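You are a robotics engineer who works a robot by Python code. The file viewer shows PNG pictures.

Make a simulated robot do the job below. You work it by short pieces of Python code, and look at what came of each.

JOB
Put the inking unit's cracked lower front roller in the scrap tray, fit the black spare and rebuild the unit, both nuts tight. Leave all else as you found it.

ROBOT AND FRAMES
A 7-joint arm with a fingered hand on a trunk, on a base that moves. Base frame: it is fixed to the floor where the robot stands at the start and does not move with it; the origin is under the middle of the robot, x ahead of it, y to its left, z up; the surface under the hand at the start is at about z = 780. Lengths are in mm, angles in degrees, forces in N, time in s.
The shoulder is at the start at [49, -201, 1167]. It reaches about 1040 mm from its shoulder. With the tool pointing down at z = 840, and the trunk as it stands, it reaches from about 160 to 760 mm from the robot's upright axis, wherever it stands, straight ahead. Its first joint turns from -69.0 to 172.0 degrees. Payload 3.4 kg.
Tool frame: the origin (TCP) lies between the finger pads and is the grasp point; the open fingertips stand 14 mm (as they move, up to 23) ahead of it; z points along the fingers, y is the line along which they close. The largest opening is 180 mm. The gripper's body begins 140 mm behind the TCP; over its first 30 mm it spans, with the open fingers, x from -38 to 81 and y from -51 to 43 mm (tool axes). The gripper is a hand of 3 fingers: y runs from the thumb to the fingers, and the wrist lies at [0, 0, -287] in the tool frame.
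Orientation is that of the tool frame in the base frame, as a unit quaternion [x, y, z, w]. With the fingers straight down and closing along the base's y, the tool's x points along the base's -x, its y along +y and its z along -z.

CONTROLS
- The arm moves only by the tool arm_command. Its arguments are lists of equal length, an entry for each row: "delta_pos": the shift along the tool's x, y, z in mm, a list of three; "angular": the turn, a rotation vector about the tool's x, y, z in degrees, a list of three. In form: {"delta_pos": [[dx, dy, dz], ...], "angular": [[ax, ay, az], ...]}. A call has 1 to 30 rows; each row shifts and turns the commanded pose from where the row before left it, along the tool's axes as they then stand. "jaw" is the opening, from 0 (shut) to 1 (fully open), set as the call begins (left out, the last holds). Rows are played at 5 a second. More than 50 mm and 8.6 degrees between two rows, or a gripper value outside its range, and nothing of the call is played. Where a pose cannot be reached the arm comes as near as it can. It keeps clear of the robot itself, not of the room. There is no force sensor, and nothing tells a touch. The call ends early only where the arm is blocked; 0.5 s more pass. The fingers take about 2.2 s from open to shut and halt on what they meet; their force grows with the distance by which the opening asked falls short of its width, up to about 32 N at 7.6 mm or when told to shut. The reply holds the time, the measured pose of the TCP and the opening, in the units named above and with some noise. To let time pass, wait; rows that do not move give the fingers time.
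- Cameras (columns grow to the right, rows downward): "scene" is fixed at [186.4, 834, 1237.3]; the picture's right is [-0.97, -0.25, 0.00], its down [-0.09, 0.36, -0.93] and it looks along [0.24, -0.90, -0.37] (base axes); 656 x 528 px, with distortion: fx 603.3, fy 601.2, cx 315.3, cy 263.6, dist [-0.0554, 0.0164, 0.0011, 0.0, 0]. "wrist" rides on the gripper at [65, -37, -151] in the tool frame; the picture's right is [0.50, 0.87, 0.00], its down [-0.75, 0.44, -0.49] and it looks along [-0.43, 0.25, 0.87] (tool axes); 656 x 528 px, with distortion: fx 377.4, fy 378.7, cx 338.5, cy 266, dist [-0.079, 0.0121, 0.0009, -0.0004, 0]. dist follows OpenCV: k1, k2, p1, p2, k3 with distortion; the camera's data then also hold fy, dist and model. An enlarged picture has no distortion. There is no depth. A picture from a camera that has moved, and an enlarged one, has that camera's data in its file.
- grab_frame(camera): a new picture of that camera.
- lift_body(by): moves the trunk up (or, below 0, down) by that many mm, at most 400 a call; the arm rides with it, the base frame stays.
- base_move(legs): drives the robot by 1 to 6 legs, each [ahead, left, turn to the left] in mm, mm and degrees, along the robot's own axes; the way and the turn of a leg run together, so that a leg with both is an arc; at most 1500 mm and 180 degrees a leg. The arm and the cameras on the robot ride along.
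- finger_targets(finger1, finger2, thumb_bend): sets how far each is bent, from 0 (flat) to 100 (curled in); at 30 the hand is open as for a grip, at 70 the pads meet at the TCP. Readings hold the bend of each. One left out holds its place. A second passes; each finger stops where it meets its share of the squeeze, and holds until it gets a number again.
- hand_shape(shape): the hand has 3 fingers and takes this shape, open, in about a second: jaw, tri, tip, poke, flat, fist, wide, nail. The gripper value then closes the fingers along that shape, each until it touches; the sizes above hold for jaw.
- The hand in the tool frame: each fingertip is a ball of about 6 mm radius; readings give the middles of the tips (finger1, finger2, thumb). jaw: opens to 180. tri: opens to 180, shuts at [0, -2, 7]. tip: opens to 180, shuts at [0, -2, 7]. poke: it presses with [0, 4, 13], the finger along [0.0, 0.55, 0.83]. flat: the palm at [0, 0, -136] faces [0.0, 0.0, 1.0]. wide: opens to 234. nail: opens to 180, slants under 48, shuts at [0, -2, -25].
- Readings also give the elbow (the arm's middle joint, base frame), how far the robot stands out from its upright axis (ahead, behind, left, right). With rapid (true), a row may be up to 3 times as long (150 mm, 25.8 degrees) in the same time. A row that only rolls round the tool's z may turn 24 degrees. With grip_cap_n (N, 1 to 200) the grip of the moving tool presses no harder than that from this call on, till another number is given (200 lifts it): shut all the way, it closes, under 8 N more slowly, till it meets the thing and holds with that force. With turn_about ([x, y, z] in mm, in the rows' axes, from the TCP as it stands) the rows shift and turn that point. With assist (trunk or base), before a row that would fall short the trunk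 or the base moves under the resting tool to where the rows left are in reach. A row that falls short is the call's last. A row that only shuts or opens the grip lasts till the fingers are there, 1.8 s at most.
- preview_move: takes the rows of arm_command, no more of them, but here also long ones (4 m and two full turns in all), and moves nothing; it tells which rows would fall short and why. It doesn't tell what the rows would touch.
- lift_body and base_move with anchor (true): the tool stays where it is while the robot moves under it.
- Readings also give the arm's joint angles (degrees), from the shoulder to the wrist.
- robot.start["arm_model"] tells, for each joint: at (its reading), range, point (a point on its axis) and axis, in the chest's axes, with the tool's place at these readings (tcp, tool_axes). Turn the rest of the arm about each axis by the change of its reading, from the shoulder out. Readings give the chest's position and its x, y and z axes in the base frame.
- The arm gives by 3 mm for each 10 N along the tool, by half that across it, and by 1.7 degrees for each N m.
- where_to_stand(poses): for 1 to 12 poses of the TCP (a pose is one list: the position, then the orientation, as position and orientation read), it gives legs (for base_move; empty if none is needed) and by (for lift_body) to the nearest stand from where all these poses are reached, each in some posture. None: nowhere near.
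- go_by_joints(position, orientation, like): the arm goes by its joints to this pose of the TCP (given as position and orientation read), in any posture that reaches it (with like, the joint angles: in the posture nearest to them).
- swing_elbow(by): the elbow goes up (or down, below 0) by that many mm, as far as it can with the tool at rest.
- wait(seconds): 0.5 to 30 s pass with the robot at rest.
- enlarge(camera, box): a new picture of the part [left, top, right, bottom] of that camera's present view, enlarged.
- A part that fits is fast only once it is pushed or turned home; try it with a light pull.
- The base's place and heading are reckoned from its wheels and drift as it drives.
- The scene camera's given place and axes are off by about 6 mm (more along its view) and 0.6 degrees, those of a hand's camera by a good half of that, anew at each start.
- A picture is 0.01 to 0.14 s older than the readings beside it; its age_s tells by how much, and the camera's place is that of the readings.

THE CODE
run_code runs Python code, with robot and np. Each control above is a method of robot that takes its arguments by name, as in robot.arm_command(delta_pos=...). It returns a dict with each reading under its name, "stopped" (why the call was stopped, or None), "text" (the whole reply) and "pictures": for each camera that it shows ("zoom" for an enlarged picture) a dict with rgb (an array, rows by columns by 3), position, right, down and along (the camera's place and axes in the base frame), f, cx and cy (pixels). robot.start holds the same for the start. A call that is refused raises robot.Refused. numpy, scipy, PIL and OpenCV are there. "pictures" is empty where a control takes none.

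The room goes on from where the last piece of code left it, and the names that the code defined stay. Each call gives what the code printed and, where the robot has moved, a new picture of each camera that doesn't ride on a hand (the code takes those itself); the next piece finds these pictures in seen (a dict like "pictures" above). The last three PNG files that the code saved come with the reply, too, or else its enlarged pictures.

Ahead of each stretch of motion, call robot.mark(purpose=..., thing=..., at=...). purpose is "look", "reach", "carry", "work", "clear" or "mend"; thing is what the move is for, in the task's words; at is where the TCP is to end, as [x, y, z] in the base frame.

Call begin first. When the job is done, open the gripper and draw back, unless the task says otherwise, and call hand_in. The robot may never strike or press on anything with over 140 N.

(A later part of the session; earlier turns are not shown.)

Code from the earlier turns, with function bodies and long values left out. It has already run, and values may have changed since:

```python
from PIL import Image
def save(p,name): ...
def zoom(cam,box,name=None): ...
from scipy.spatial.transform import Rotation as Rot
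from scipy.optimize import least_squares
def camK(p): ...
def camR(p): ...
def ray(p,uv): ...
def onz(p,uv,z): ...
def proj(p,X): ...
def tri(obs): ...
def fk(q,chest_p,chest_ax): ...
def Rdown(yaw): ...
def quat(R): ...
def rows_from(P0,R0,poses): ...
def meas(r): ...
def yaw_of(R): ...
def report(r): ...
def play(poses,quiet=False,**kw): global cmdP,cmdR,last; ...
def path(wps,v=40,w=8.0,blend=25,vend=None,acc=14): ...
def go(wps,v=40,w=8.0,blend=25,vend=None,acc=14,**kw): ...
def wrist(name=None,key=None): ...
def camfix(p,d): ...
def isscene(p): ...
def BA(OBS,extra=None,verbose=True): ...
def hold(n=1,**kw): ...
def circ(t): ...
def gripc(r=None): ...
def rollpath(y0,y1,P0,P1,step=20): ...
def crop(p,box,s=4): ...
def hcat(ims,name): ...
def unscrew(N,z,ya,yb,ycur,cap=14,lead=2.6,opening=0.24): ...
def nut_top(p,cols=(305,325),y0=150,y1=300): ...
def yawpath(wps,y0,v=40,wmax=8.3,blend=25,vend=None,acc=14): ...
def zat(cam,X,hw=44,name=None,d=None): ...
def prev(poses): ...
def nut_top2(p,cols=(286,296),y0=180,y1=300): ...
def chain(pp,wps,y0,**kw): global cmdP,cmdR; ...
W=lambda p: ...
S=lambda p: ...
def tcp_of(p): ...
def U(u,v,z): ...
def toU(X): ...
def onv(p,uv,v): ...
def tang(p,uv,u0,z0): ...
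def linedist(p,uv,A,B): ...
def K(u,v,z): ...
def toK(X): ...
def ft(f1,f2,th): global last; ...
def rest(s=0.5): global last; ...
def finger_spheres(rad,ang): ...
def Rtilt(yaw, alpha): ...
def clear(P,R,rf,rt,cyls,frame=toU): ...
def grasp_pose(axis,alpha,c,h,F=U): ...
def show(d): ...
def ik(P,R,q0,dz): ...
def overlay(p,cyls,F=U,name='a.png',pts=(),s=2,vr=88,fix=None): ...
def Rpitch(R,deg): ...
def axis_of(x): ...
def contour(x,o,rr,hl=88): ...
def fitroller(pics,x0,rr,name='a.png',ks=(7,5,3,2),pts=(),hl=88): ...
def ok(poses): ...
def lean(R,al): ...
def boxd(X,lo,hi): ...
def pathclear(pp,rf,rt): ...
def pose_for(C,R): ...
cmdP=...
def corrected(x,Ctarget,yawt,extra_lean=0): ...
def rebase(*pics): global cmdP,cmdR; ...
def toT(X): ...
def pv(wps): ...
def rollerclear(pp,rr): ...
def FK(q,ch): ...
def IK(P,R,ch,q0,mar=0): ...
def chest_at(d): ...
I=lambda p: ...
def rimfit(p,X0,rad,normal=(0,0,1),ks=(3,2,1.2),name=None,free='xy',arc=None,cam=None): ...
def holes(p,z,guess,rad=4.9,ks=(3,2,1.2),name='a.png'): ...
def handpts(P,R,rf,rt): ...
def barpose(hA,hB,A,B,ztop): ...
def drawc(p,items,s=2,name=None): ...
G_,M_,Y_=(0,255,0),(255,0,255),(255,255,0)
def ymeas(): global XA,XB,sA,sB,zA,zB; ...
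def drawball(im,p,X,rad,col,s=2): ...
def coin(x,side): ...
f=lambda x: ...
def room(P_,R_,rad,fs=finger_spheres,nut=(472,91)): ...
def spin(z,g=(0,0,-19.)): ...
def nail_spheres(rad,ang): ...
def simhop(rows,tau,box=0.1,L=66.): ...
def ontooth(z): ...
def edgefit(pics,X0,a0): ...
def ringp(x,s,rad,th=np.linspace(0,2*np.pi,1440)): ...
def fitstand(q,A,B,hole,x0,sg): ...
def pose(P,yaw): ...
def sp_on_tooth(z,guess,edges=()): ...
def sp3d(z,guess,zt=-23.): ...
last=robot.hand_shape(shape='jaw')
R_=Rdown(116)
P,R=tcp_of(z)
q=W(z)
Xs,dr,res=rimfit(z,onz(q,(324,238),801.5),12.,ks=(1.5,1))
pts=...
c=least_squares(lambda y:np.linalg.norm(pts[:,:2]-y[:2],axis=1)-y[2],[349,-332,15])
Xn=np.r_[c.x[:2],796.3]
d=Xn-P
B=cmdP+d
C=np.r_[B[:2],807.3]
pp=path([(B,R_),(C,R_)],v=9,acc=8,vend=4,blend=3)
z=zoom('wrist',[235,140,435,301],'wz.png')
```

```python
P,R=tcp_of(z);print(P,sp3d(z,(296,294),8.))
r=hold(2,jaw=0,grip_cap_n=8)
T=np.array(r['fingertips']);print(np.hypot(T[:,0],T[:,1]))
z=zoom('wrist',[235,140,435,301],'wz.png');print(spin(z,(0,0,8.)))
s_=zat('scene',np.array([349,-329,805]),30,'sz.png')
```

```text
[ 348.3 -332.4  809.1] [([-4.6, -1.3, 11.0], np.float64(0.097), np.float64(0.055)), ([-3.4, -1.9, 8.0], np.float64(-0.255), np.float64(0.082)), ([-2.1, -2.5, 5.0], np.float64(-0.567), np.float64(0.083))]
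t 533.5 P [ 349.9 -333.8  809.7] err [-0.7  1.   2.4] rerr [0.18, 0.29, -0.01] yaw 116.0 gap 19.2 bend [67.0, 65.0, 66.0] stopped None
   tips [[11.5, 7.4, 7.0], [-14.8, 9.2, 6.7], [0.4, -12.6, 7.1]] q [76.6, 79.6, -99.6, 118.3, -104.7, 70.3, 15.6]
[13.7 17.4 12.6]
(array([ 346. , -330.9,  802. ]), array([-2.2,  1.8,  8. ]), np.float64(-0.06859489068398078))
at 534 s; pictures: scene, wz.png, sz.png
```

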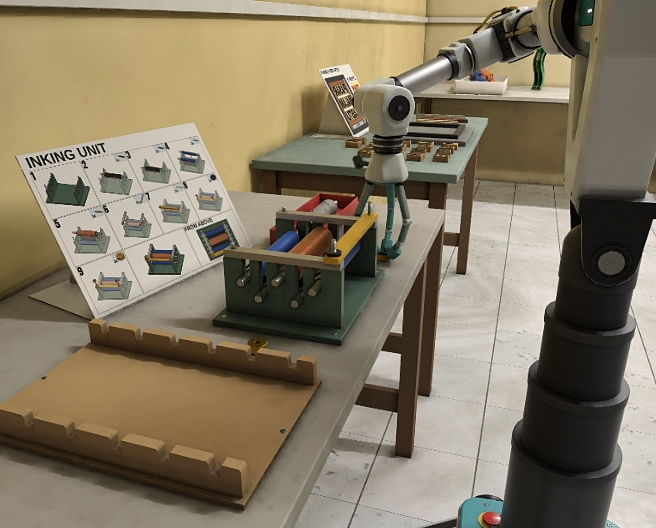

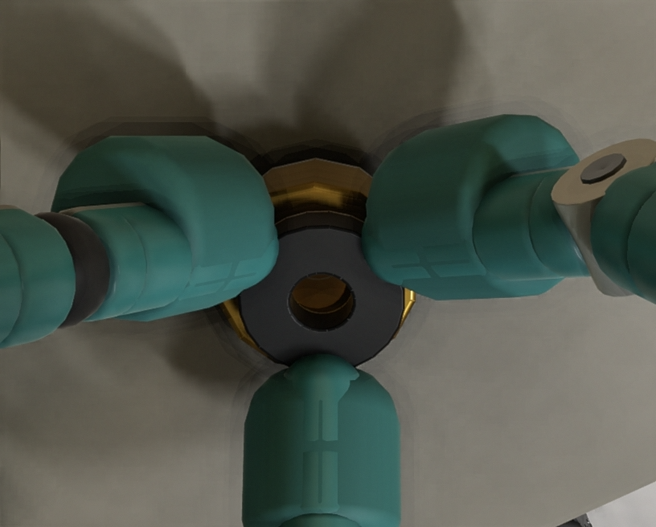

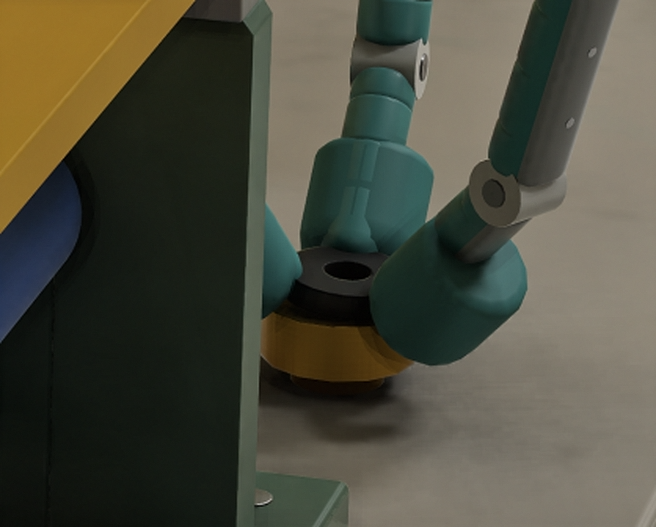

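```python
robot.mark(purpose='carry',thing='far spacer',at=[361.0,-214.7,926.0])
z0=z
r=play([(cmdP+np.array([0,0,6.5]),R_)],grip_cap_n=5)
z1=zoom('wrist',[235,140,435,301]);print(spin(z1,(-2,2,8.)))
r=rest(0.8)
z2=zoom('wrist',[235,140,435,301],'wz.png');print(spin(z2,(-2,2,8.)))
T=np.array(r['fingertips']);print(np.hypot(T[:,0],T[:,1]))
s_=zat('scene',np.array([349,-329,805]),30,'sz.png')
```

```text
t 534.3 P [ 350.1 -331.8  814.8] err [-0.5  3.   1. ] rerr [0.08, 0.35, -0.01] yaw 116.0 gap 17.2 bend [68.0, 66.0, 67.0] stopped None
   tips [[10.1, 7.4, 5.9], [-12.6, 7.0, 6.4], [0.5, -11.8, 6.2]] q [76.9, 79.7, -99.2, 118.7, -104.3, 71.0, 15.7]
(array([ 350.3, -331.4,  807.4]), array([0.6, 0.1, 8. ]), np.float64(0.078542081019136))
t 535.1 P [ 350.1 -331.8  814.9] err [-0.5  3.   1.1] rerr [0.18, 0.29, -0.01] yaw 116.0 gap 16.0 bend [67.0, 66.0, 67.0] stopped None
   tips [[11.4, 6.3, 6.1], [-12.6, 7.0, 6.4], [0.2, -11.5, 7.6]] q [76.9, 79.7, -99.2, 118.7, -104.3, 71.0, 15.7]
(array([ 346.1, -328.1,  807.6]), array([-4.2,  2.5,  8. ]), np.float64(-0.5599627055863879))
[13.  14.4 11.5]
at 535 s; pictures: scene, wz.png, sz.png
```

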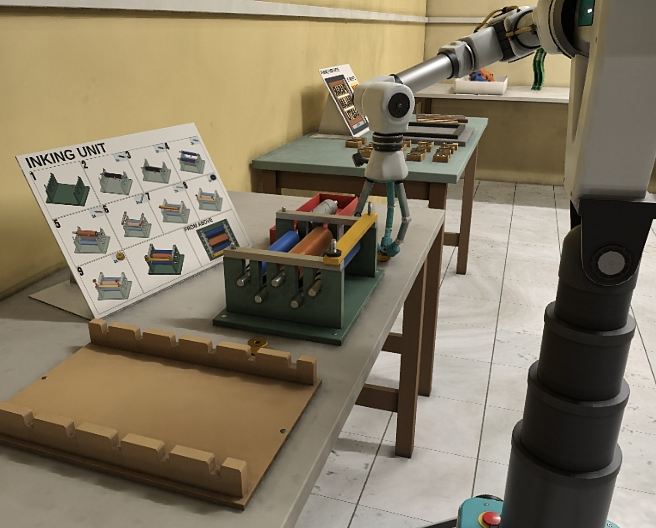

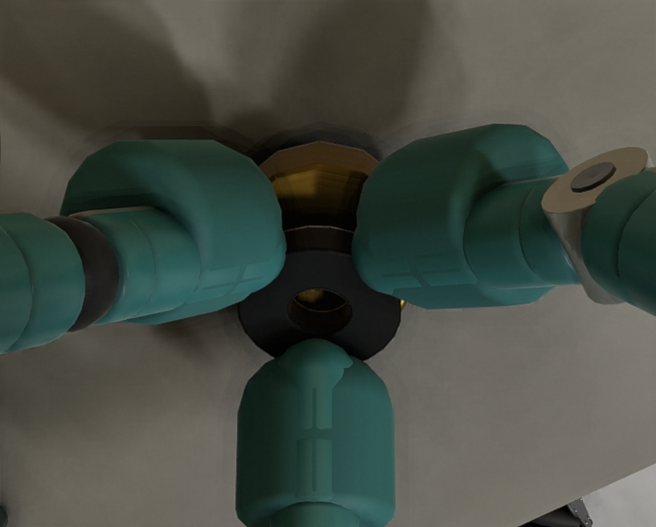

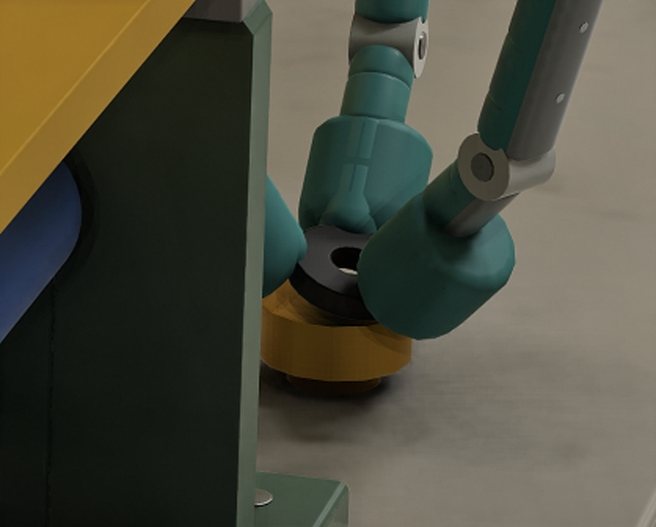

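```python
robot.mark(purpose='mend',thing='far spacer',at=[349.0,-332.0,808.5])
r=play([(cmdP+np.array([0,0,-3.5]),R_)],grip_cap_n=2)
r=hold(1,jaw=0.2)
z=zoom('wrist',[235,140,435,301],'wz.png')
s_=zat('scene',np.array([349,-329,805]),30,'sz.png')
```

```text
t 535.8 P [ 350.  -330.7  811.8] err [-0.6  4.1  1.5] rerr [0.15, 0.45, -0.01] yaw 116.0 gap 18.0 bend [67.0, 66.0, 66.0] stopped None
   tips [[12.4, 7.3, 7.7], [-13.1, 8.0, 5.8], [0.2, -13.2, 6.2]] q [76.7, 79.6, -99.2, 118.4, -104.3, 70.7, 15.6]
t 537.3 P [ 349.9 -331.2  811.1] err [-0.7  3.6  0.8] rerr [0.18, 0.29, -0.01] yaw 116.0 gap 36.8 bend [62.0, 61.0, 62.0] stopped None
   tips [[20.5, 12.3, 6.3], [-21.9, 12.8, 6.3], [0.5, -23.6, 6.5]] q [76.6, 79.5, -99.3, 118.4, -104.5, 70.6, 15.6]
at 537 s; pictures: scene, wz.png, sz.png
```

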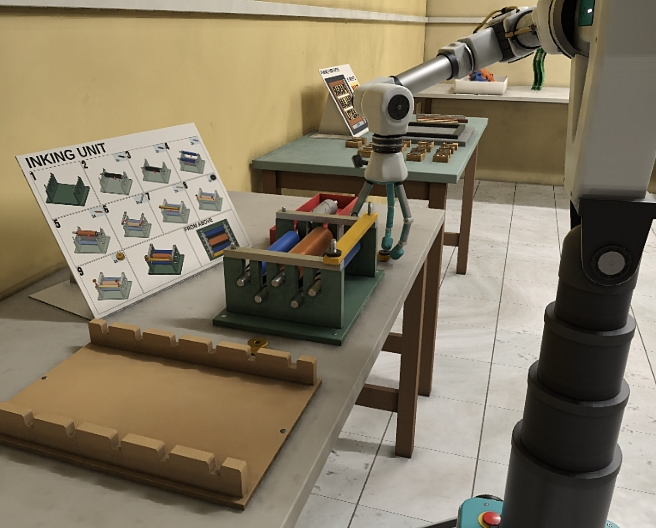

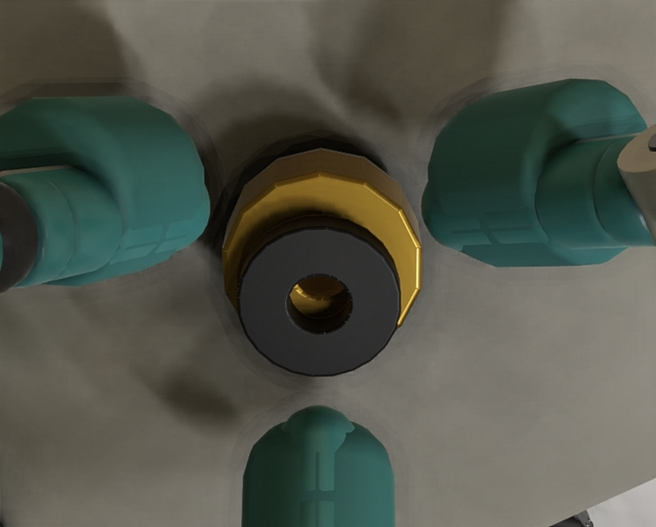

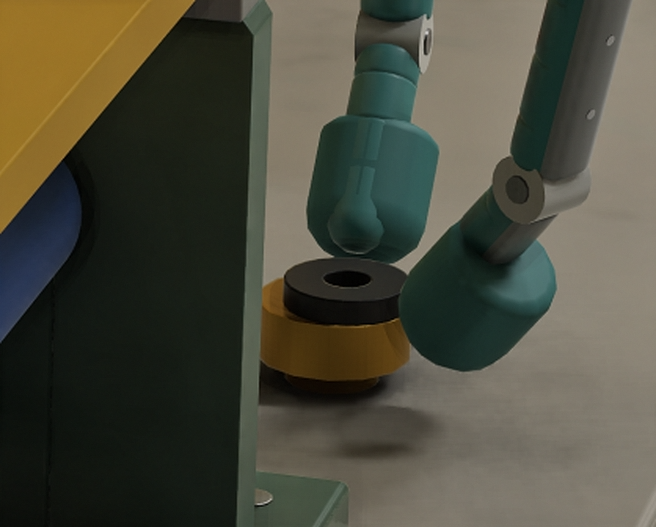

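```python
P,R=tcp_of(z);q=W(z)
print(P,sp3d(z,(320,303),10.))
pts=np.array([onz(q,px,795.5) for px in [(421,247),(419,288),(401,324),(402,211),(366,183),(321,175),(276,184),(241,212),(224,250),(226,292)]])
c=least_squares(lambda y:np.linalg.norm(pts[:,:2]-y[:2],axis=1)-y[2],[349,-332,15]);print('nut',c.x,c.x[:2]-P[:2])
Xs=rimfit(z,onz(q,(320,303),800.5),12.,ks=(1.5,1))[0];print('spacer',Xs,Xs[:2]-c.x[:2])
d2=np.array([np.cos(np.radians(146)),np.sin(np.radians(146)),0])
RT=Rot.from_rotvec(np.radians(5)*np.cross([0,0,1.],d2)).as_matrix()@Rdown(116)
tipc=np.r_[cmdP[:2]+(c.x[:2]-P[:2])+1.0*d2[:2],806.7-7]
B=tipc-RT@np.array([0,0,7.]);print(B,cmdP)
pp=[((cmdP+B)/2,Rot.from_rotvec(np.radians(2.5)*np.cross([0,0,1.],d2)).as_matrix()@Rdown(116)),(B,RT),(B,RT)]
assert ok(pp)
r=play(pp)
z=zoom('wrist',[235,140,435,301],'wz.png');P,R=tcp_of(z);print(np.array(r['fingertips'])@R.T+P)
s_=zat('scene',np.array([349,-329,805]),30,'sz.png')
```

```text
[ 350.8 -331.7  811.4] [([-4.9, 2.9, 13.0], np.float64(-0.036), np.float64(0.045)), ([-3.7, 2.3, 10.0], np.float64(-0.391), np.float64(0.055)), ([-2.5, 1.6, 7.0], np.float64(-0.762), np.float64(0.06))]
nut [ 349.3 -331.4   14.8] [-1.5  0.4]
spacer [ 346.7 -329.2  800.5] [-2.6  2.2]
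[ 347.8 -333.5  806.7] [ 350.6 -334.8  810.3]
t 538.1 P [ 347.2 -331.2  807.5] err [-0.6  2.3  0.8] rerr [0.05, -0.22, 0.35] yaw 116.2 gap 36.7 bend [62.0, 62.0, 62.0] stopped None
   tips [[20.5, 12.3, 6.3], [-20.8, 12.0, 6.6], [0.5, -23.6, 6.5]] q [75.9, 80.0, -99.6, 123.1, -112.3, 70.1, 21.8]
[[ 347.1 -354.8  802.7]
 [ 329.3 -317.7  799.2]
 [ 370.6 -321.   802.4]]
at 538 s; pictures: scene, wz.png, sz.png
```

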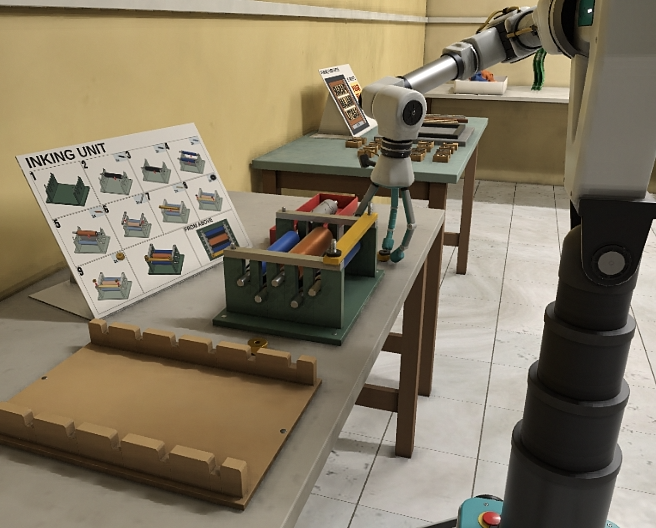

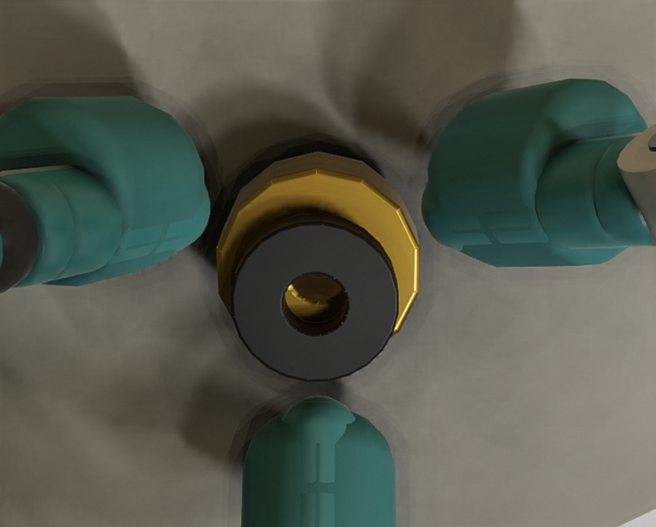

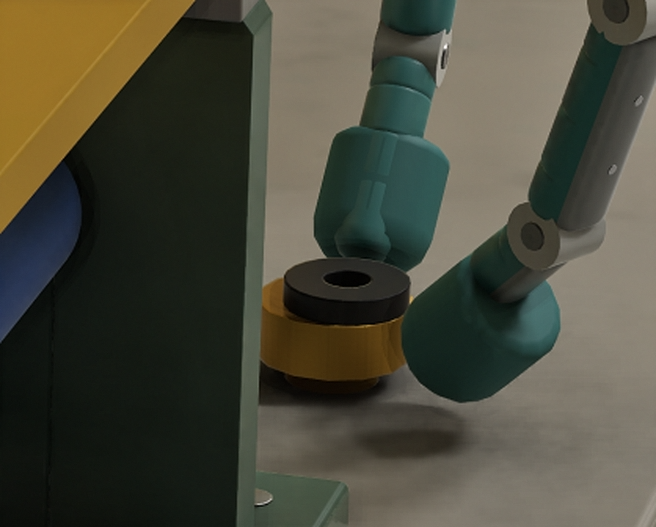

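```python
q=S(s_);qw=W(z)
Xh,e=tri([(q,(346,279)),(qw,(315,303))]);print('hole',Xh,e)
Xb,e=tri([(q,(363,243)),(qw,(463,205))]);print('ball1',Xb,e)
Tp=np.array(r['fingertips'])@R.T+P
print(Tp,proj(q,Tp),proj(qw,Tp))
print(sp3d(z,(315,303),8.))
a=Image.fromarray(np.clip(np.asarray(s_['rgb']).astype(float)*1.8,0,255).astype(np.uint8)).crop((230,150,490,420)).resize((1040,1080),Image.BICUBIC);a.save('c.png')
```

```text
hole [ 346.4 -329.5  801.4] [1.124473834044752, 1.1244738340447764]
ball1 [ 346.6 -354.3  799.9] [0.8901733422569825, 0.8901733422568947]
[[ 347.1 -354.8  802.7]
 [ 329.3 -317.7  799.2]
 [ 370.6 -321.   802.4]] [[356.9 229.5]
 [419.8 320.9]
 [206.7 278.3]] [[470.8 209.7]
 [319.  434. ]
 [169.1 204.3]]
[([-4.2, 1.9, 10.6], np.float64(0.122), np.float64(0.056)), ([-3.1, 1.3, 7.7], np.float64(-0.191), np.float64(0.056)), ([-1.9, 0.7, 4.8], np.float64(-0.557), np.float64(0.068))]
at 538 s; pictures: c.png
```

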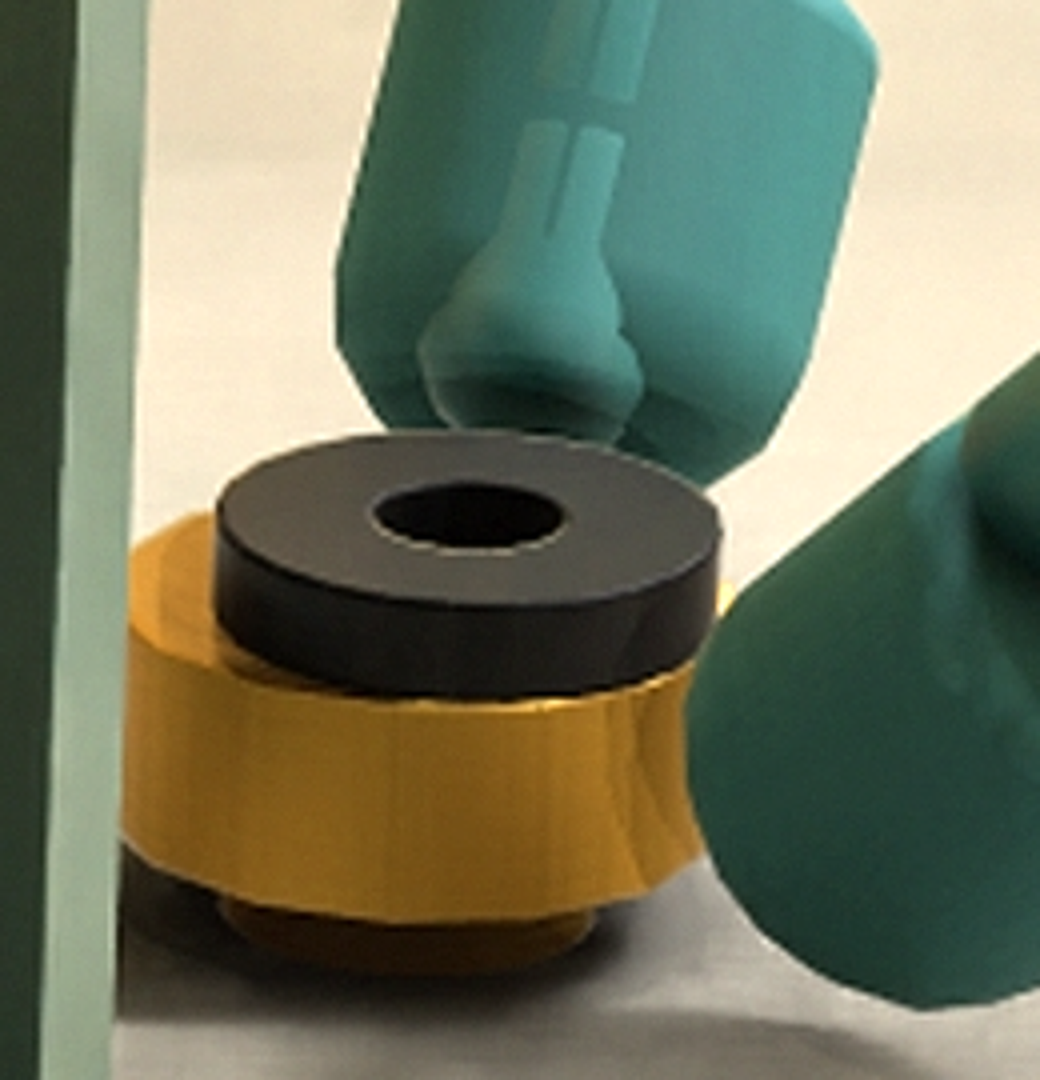

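```python
r=hold(2,jaw=0,grip_cap_n=8)
T=np.array(r['fingertips']);print(np.hypot(T[:,0],T[:,1]))
z=zoom('wrist',[235,140,435,301],'wz.png');print(spin(z,(-1,1,7.)));P,R=tcp_of(z);print(T@R.T+P)
s_=zat('scene',np.array([349,-329,805]),30,'sz.png')
```

```text
t 539.6 P [ 348.9 -331.8  808.3] err [1.1 1.7 1.6] rerr [-0.14, -0.1, 0.28] yaw 116.2 gap 21.2 bend [66.0, 66.0, 65.0] stopped None
   tips [[13.3, 6.9, 7.3], [-14.4, 7.7, 6.9], [-0.3, -14.0, 6.3]] q [75.9, 80.0, -99.5, 123.1, -112.3, 70.2, 21.7]
[15.  16.3 14. ]
(array([ 346.9, -330.8,  800.8]), array([-1.6,  1.3,  6.9]), np.float64(0.00606743805831354))
[[ 348.3 -346.6  801.4]
 [ 335.5 -322.1  799.6]
 [ 361.1 -325.2  802.2]]
at 540 s; pictures: scene, wz.png, sz.png
```

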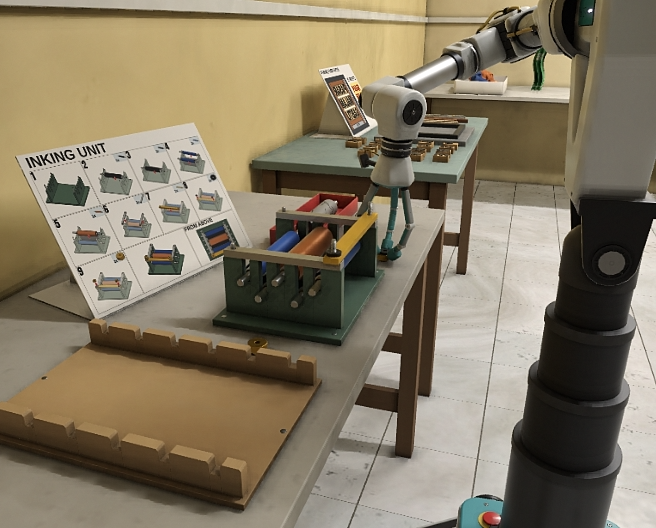

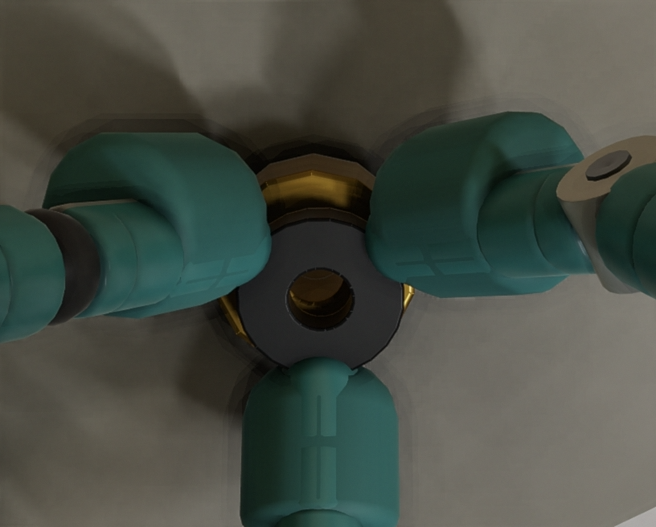

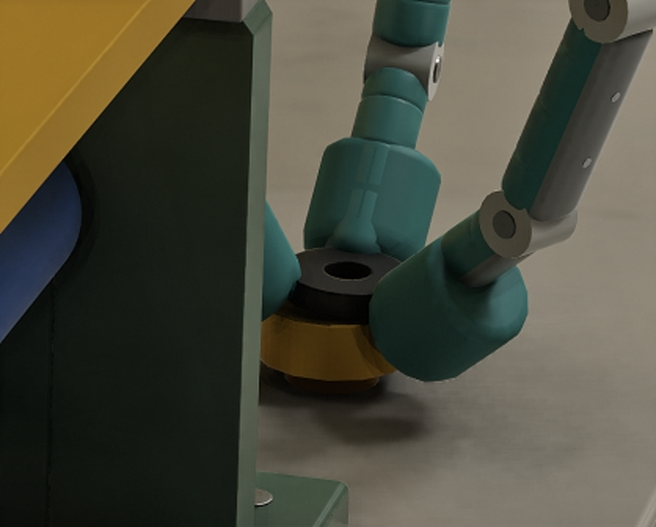

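```python
robot.mark(purpose='carry',thing='far spacer',at=[361.0,-214.7,926.0])
z0=z
r=play([(cmdP+np.array([0,0,6.0]),RT)],grip_cap_n=5)
z1=zoom('wrist',[235,140,435,301]);print(spin(z1,(-1.6,1.3,7.)))
s1=zat('scene',np.array([349,-329,805]),30)
r=rest(1.0)
z2=zoom('wrist',[235,140,435,301],'wz.png');print(spin(z2,(-1.6,1.3,7.)))
T=np.array(r['fingertips']);print(np.hypot(T[:,0],T[:,1]))
s_=zat('scene',np.array([349,-329,805]),30)
hcat([I(s1).crop((230,150,490,420)).resize((520,540)),I(s_).crop((230,150,490,420)).resize((520,540))]).save('c.png')
```

```text
t 540.4 P [ 346.7 -333.1  813.8] err [-1.1  0.4  1.1] rerr [-0.14, -0.1, 0.34] yaw 116.2 gap 21.5 bend [67.0, 66.0, 65.0] stopped None
   tips [[12.9, 6.5, 6.1], [-14.4, 7.7, 6.9], [0.1, -14.3, 5.9]] q [76.2, 80.5, -99.1, 123.5, -111.8, 70.7, 21.3]
(array([ 346.3, -330.7,  806. ]), array([-1.9,  1. ,  7. ]), np.float64(-0.017340785470365355))
t 541.4 P [ 346.9 -333.   813.8] err [-0.9  0.5  1.1] rerr [-0.14, -0.1, 0.28] yaw 116.2 gap 21.4 bend [66.0, 66.0, 65.0] stopped None
   tips [[13.4, 8.3, 6.6], [-14.4, 7.7, 6.9], [0.1, -14.3, 5.9]] q [76.3, 80.5, -99.1, 123.5, -111.8, 70.7, 21.4]
(array([ 346.4, -330.8,  806.1]), array([-1.8,  1.1,  7. ]), np.float64(-0.004683602646529576))
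[15.8 16.3 14.3]
Traceback (most recent call last):
  File "code270", line 10, in <module>
    hcat([I(s1).crop((230,150,490,420)).resize((520,540)),I(s_).crop((230,150,490,420)).resize((520,540))]).save('c.png')
    ~~~~^^^^^^^^^^^^^^^^^^^^^^^^^^^^^^^^^^^^^^^^^^^^^^^^^^^^^^^^^^^^^^^^^^^^^^^^^^^^^^^^^^^^^^^^^^^^^^^^^^^
TypeError: hcat() missing 1 required positional argument: 'name'
at 541 s; pictures: scene, wz.png
```

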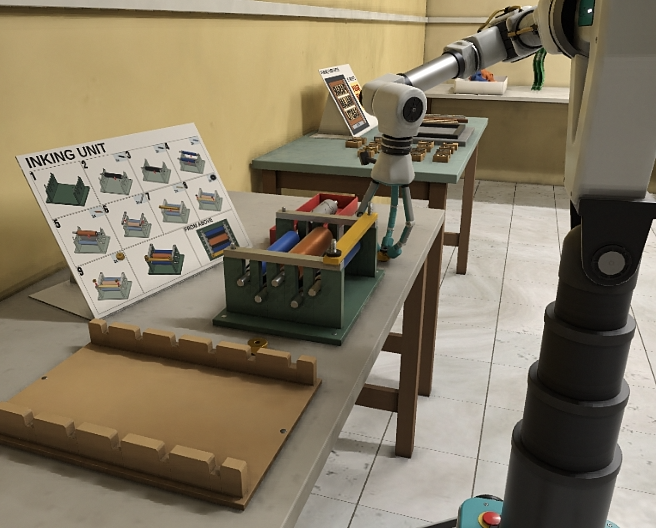

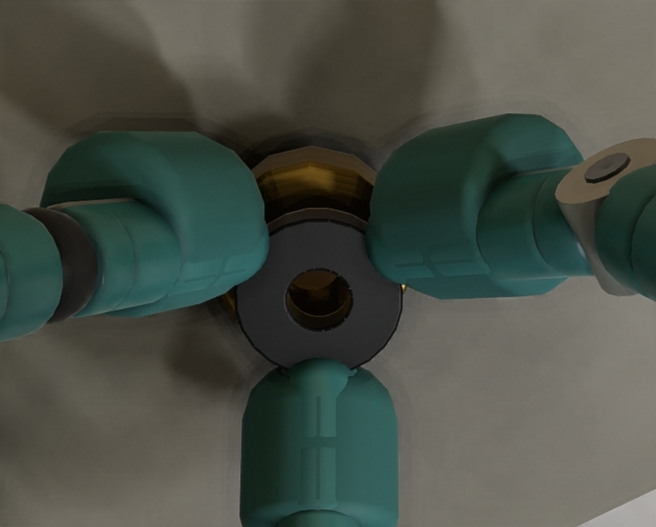

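```python
hcat([I(s1).crop((230,150,490,420)).resize((520,540)),I(s_).crop((230,150,490,420)).resize((520,540))],'c.png')
from scipy.optimize import least_squares
def tiltfit(pics,X0):
    # joint fit of the hole rim and outer rim (top face) for normal
    best=[]
    for ax in np.arange(-8,8.1,2):
        for ay in np.arange(-8,8.1,2):
            n=Rot.from_rotvec(np.radians([ax,ay,0])).apply([0,0,1.])
            best.append((sum(rimfit(p_,X0[i],12.,normal=n,ks=(0.9,0.6))[2] for i,p_ in enumerate(pics)),ax,ay))
    return sorted(best)[:4]
Xh=spin(z2,(-1.8,1.1,7.))[0]
print(tiltfit([z2],[Xh]))
```

```text
[(np.float64(0.025619437236912172), np.float64(-2.0), np.float64(-6.0)), (np.float64(0.026756623572150938), np.float64(0.0), np.float64(-4.0)), (np.float64(0.028072643568008267), np.float64(-2.0), np.float64(-4.0)), (np.float64(0.028189403242347533), np.float64(2.0), np.float64(-4.0))]
at 541 s; pictures: c.png
```

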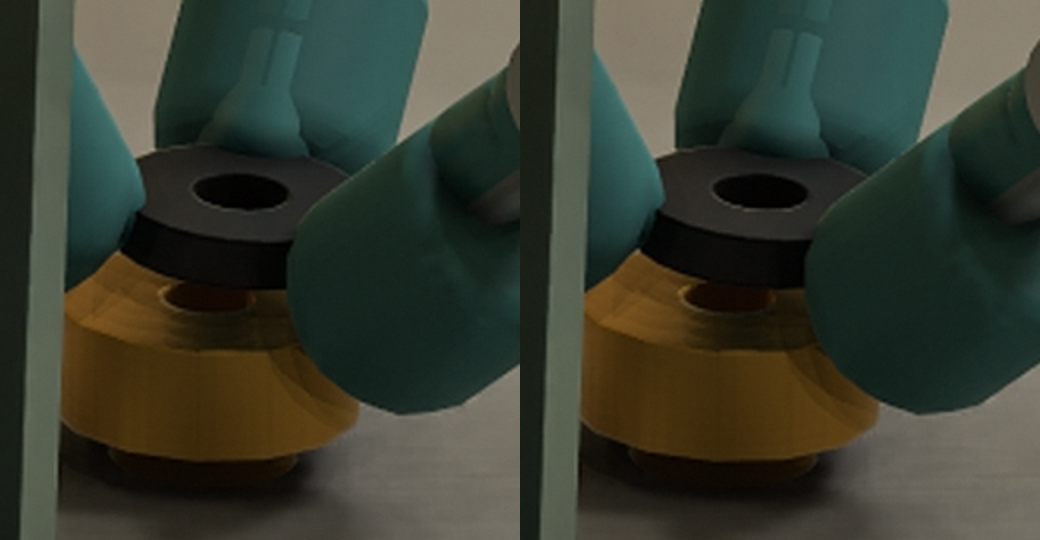

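```python
R_=Rdown(116)
H=np.array([362.6,-216.2,975.])
pp=path([((349,-328,905),R_),((357,-265,975),R_),(H,R_)],v=36,blend=25,acc=12)
assert ok(pp)
r=play(pp+[pp[-1]])
z=zoom('wrist',[235,120,435,281],'wz.png');Xh,o,dr=spin(z,(-1.8,1.1,7.));print(Xh,o,dr)
s_=zat('scene',np.array([361,-214.7,950]),36,'sz.png')
```

```text
t 543.7 P [ 362.4 -212.5  973.6] err [-0.2  3.7 -1.4] rerr [-0.04, 0.16, 0.3] yaw 116.3 gap 21.4 bend [66.0, 66.0, 65.0] stopped None
   tips [[13.4, 8.3, 6.6], [-14.4, 7.7, 6.9], [0.1, -14.3, 5.9]] q [90.8, 64.9, -88.2, 126.4, -89.9, 91.3, 35.3]
[ 362.2 -211.   967.3] [-1.5  0.7  7. ] -0.37165506260206
at 544 s; pictures: scene, wz.png, sz.png
```

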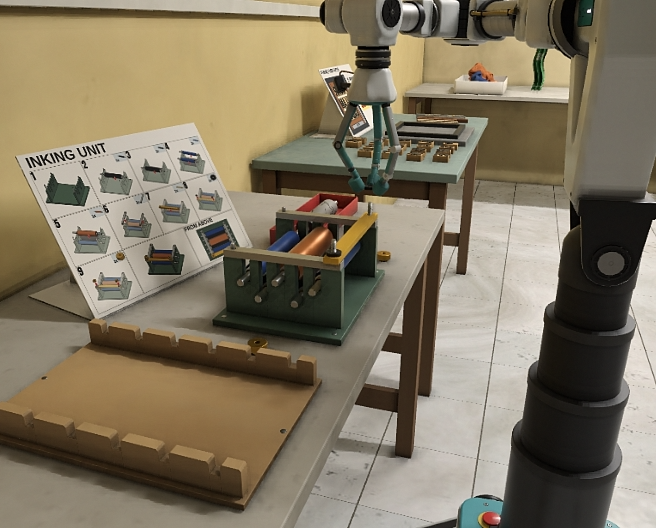

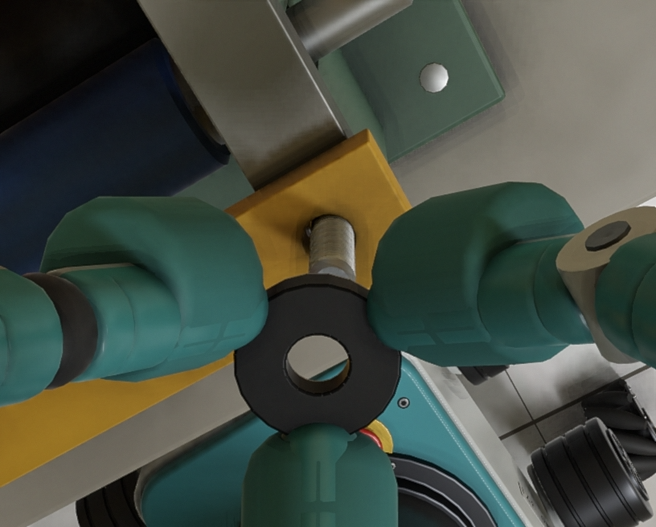

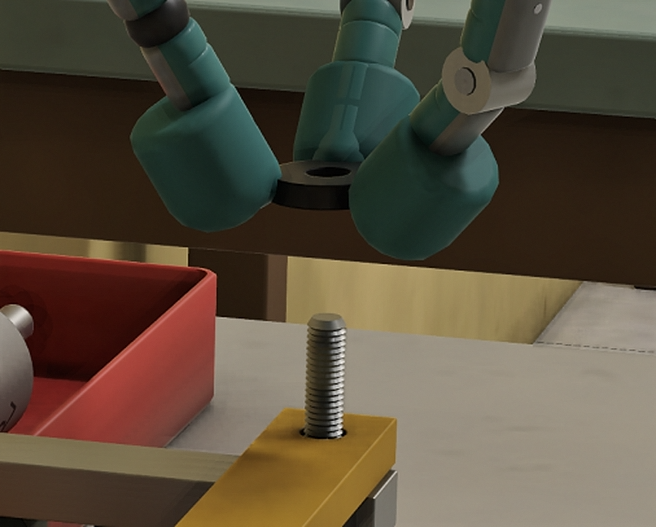

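```python
P,R=tcp_of(z);q=S(s_);qw=W(z)
Xh,e=tri([(q,(328,172)),(qw,(318,366))]);print('hole',Xh,e,R.T@(Xh-P))
Xb,e=tri([(q,(324,432)),(qw,(331,236))]);print('base',Xb,e,onz(qw,(331,236),913.3))
print(onz(q,(326,317),937.7),proj(qw,np.array([np.r_[Xb[:2],937.7]])))
d=(Xb-Xh);d[2]=0;print(d)
B=cmdP+d*0.9;B[2]=954.0
pp=path([(B,R_)],v=10,acc=8,vend=5);assert ok(pp)
r=play(pp+[pp[-1]])
z=zoom('wrist',[235,120,435,281],'wz.png');Xh,o,dr=spin(z,(-1.5,0.7,7.));print(Xh,o,dr,tcp_of(z)[0])
s_=zat('scene',np.array([361,-214.7,938]),26,'sz.png')
drawc(z,[(np.array([361,-214.7,913.3]),4,G_),(np.array([361,-214.7,937.7]),2.5,G_),(np.array([361,-214.7,936.2]),4,G_),(np.r_[Xh[:2],913.3],4.75,M_)],s=2,name='ov.png');
```

```text
hole [ 361.5 -211.3  969.1] [0.8133922224979814, 0.8133922224979679] [-1.5  1.6  5.2]
base [ 361.1 -213.4  914.4] [1.1730319272848053, 1.1730319272847545] [ 362.  -213.   913.3]
[ 361.1 -217.5  937.7] [[335.7 286.3]]
[-0.4 -2.1  0. ]
t 544.7 P [ 360.4 -216.7  953.6] err [-1.8  1.3 -0.4] rerr [-0.04, 0.16, 0.3] yaw 116.3 gap 21.4 bend [66.0, 66.0, 65.0] stopped None
   tips [[13.4, 8.3, 6.6], [-14.4, 7.7, 6.9], [0.1, -14.3, 5.9]] q [88.7, 65.6, -89.1, 126.5, -92.3, 89.5, 34.7]
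[ 361.3 -217.4  948.6] [-0.7  0.3  7. ] -0.7624326836620514 [ 361.9 -217.9  955.6]
at 545 s; pictures: scene, wz.png, sz.png, ov.png
```

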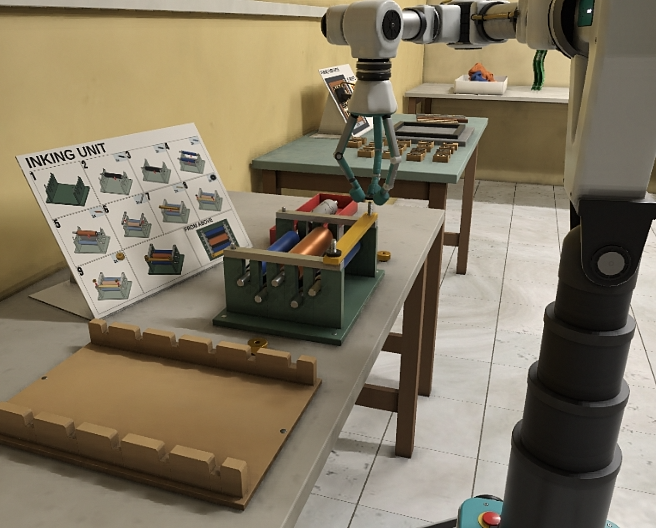

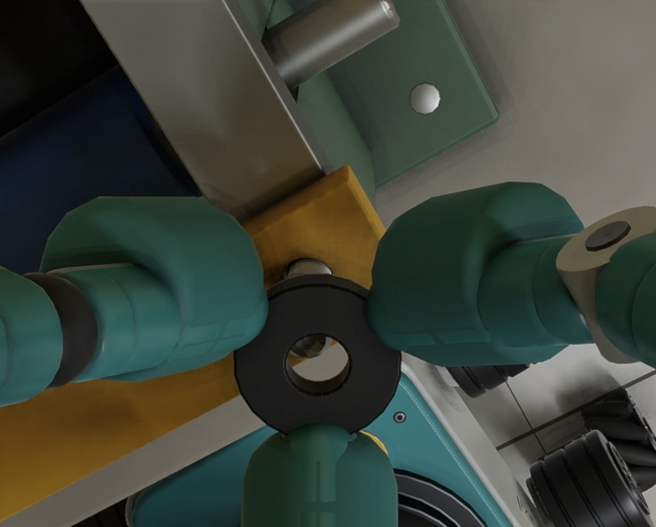

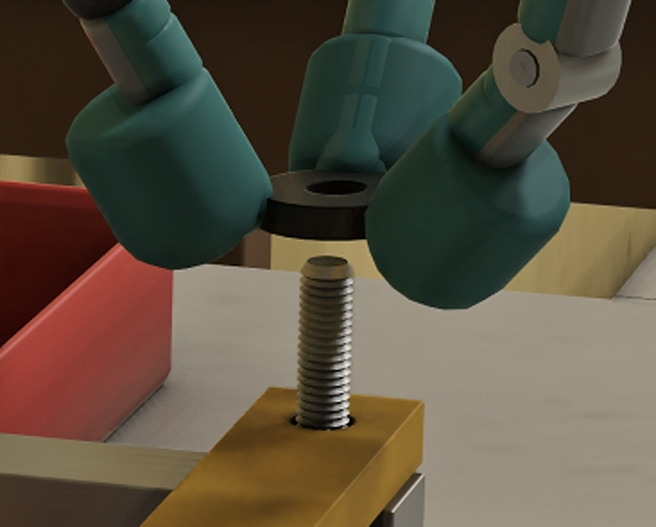

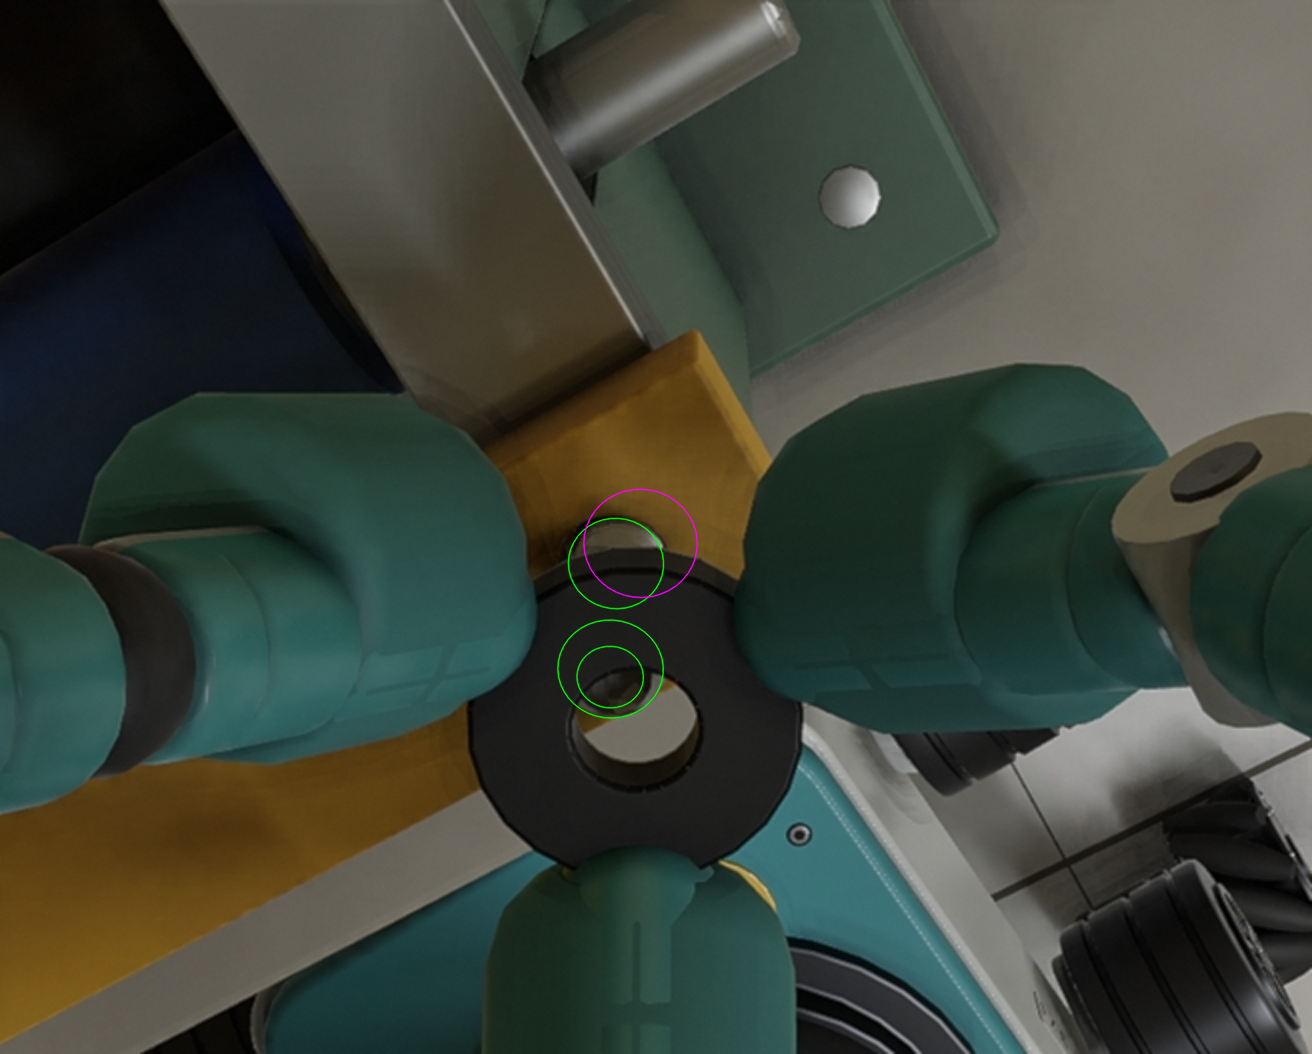

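```python
q=S(s_);qw=W(z)
Xh,e=tri([(q,(336,188)),(qw,(318,365))]);Xt,e2=tri([(q,(326,261)),(qw,(307.5,336.5))]);print(Xh,e,Xt,e2)
d=Xt-Xh;print(d);d[2]=0
assert np.linalg.norm(d)<4
B=cmdP+d*1.1+np.array([0,0,-1.5])
r=play([(B,R_),(B,R_)])
z=zoom('wrist',[235,120,435,281],'wz.png')
s_=zat('scene',np.array([361,-214.7,938]),26,'sz.png')
```

```text
[ 360.1 -216.9  949. ] [0.24156021262959, 0.2415602126296812] [ 360.9 -215.4  938.3] [0.24776518709711948, 0.24776518709699497]
[  0.8   1.5 -10.7]
t 545.3 P [ 363.5 -215.7  952.1] err [ 0.3  0.7 -0.4] rerr [-0.04, 0.16, 0.3] yaw 116.3 gap 21.4 bend [66.0, 66.0, 65.0] stopped None
   tips [[13.4, 8.3, 6.6], [-14.4, 7.7, 6.9], [0.1, -14.3, 5.9]] q [88.5, 65.3, -89.2, 126.5, -92.4, 89.4, 34.9]
at 545 s; pictures: scene, wz.png, sz.png
```

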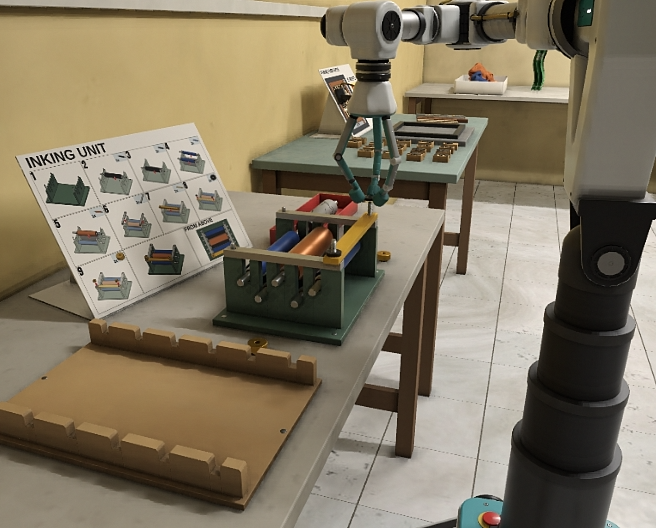

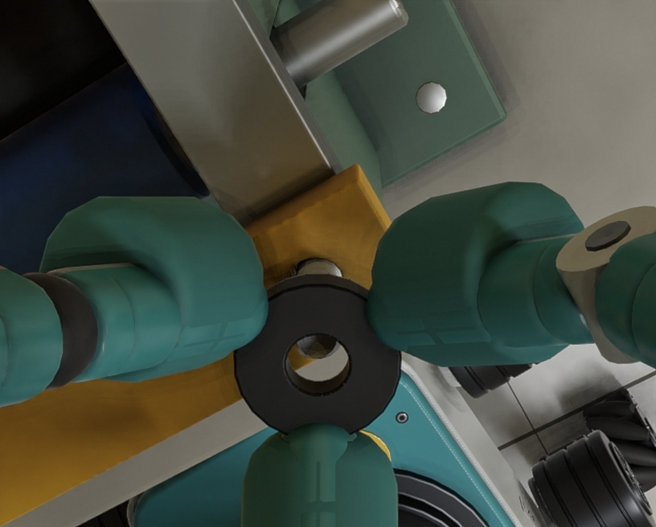

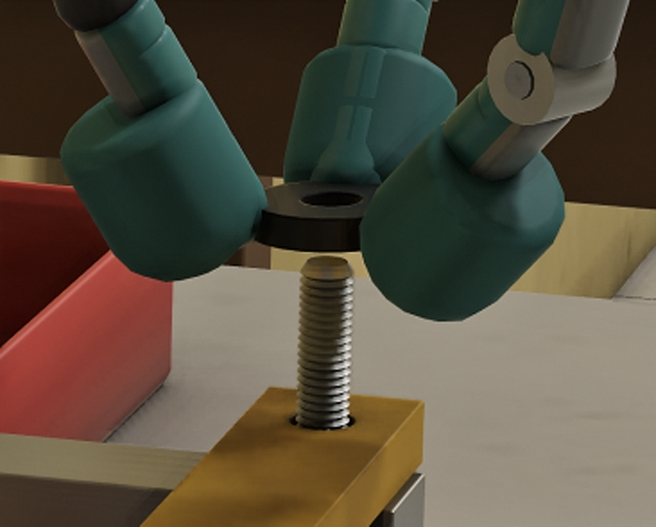

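```python
q=S(s_);qw=W(z)
Xh,e=tri([(q,(331,199)),(qw,(318,365))]);Xt,e2=tri([(q,(326,261)),(qw,(316.5,338))]);d=Xt-Xh;print(d);d[2]=0
assert np.linalg.norm(d)<1.5
B=cmdP+d*0.7
r=play([(np.r_[B[:2],948.],R_),(np.r_[B[:2],943.],R_),(np.r_[B[:2],939.],R_)])
z=zoom('wrist',[235,120,435,281],'wz.png')
s_=zat('scene',np.array([361,-214.7,938]),26,'sz.png')
```

```text
[ 0.4  0.2 -9.3]
t 546.2 P [ 362.3 -214.9  938.5] err [-1.1  1.4 -0.5] rerr [-0.1, 0.06, 0.3] yaw 116.3 gap 21.4 bend [66.0, 66.0, 65.0] stopped None
   tips [[13.3, 6.6, 7.3], [-12.8, 9.4, 7.1], [0.1, -14.3, 5.9]] q [87.2, 65.2, -89.8, 126.3, -94.0, 88.3, 34.9]
at 546 s; pictures: scene, wz.png, sz.png
```

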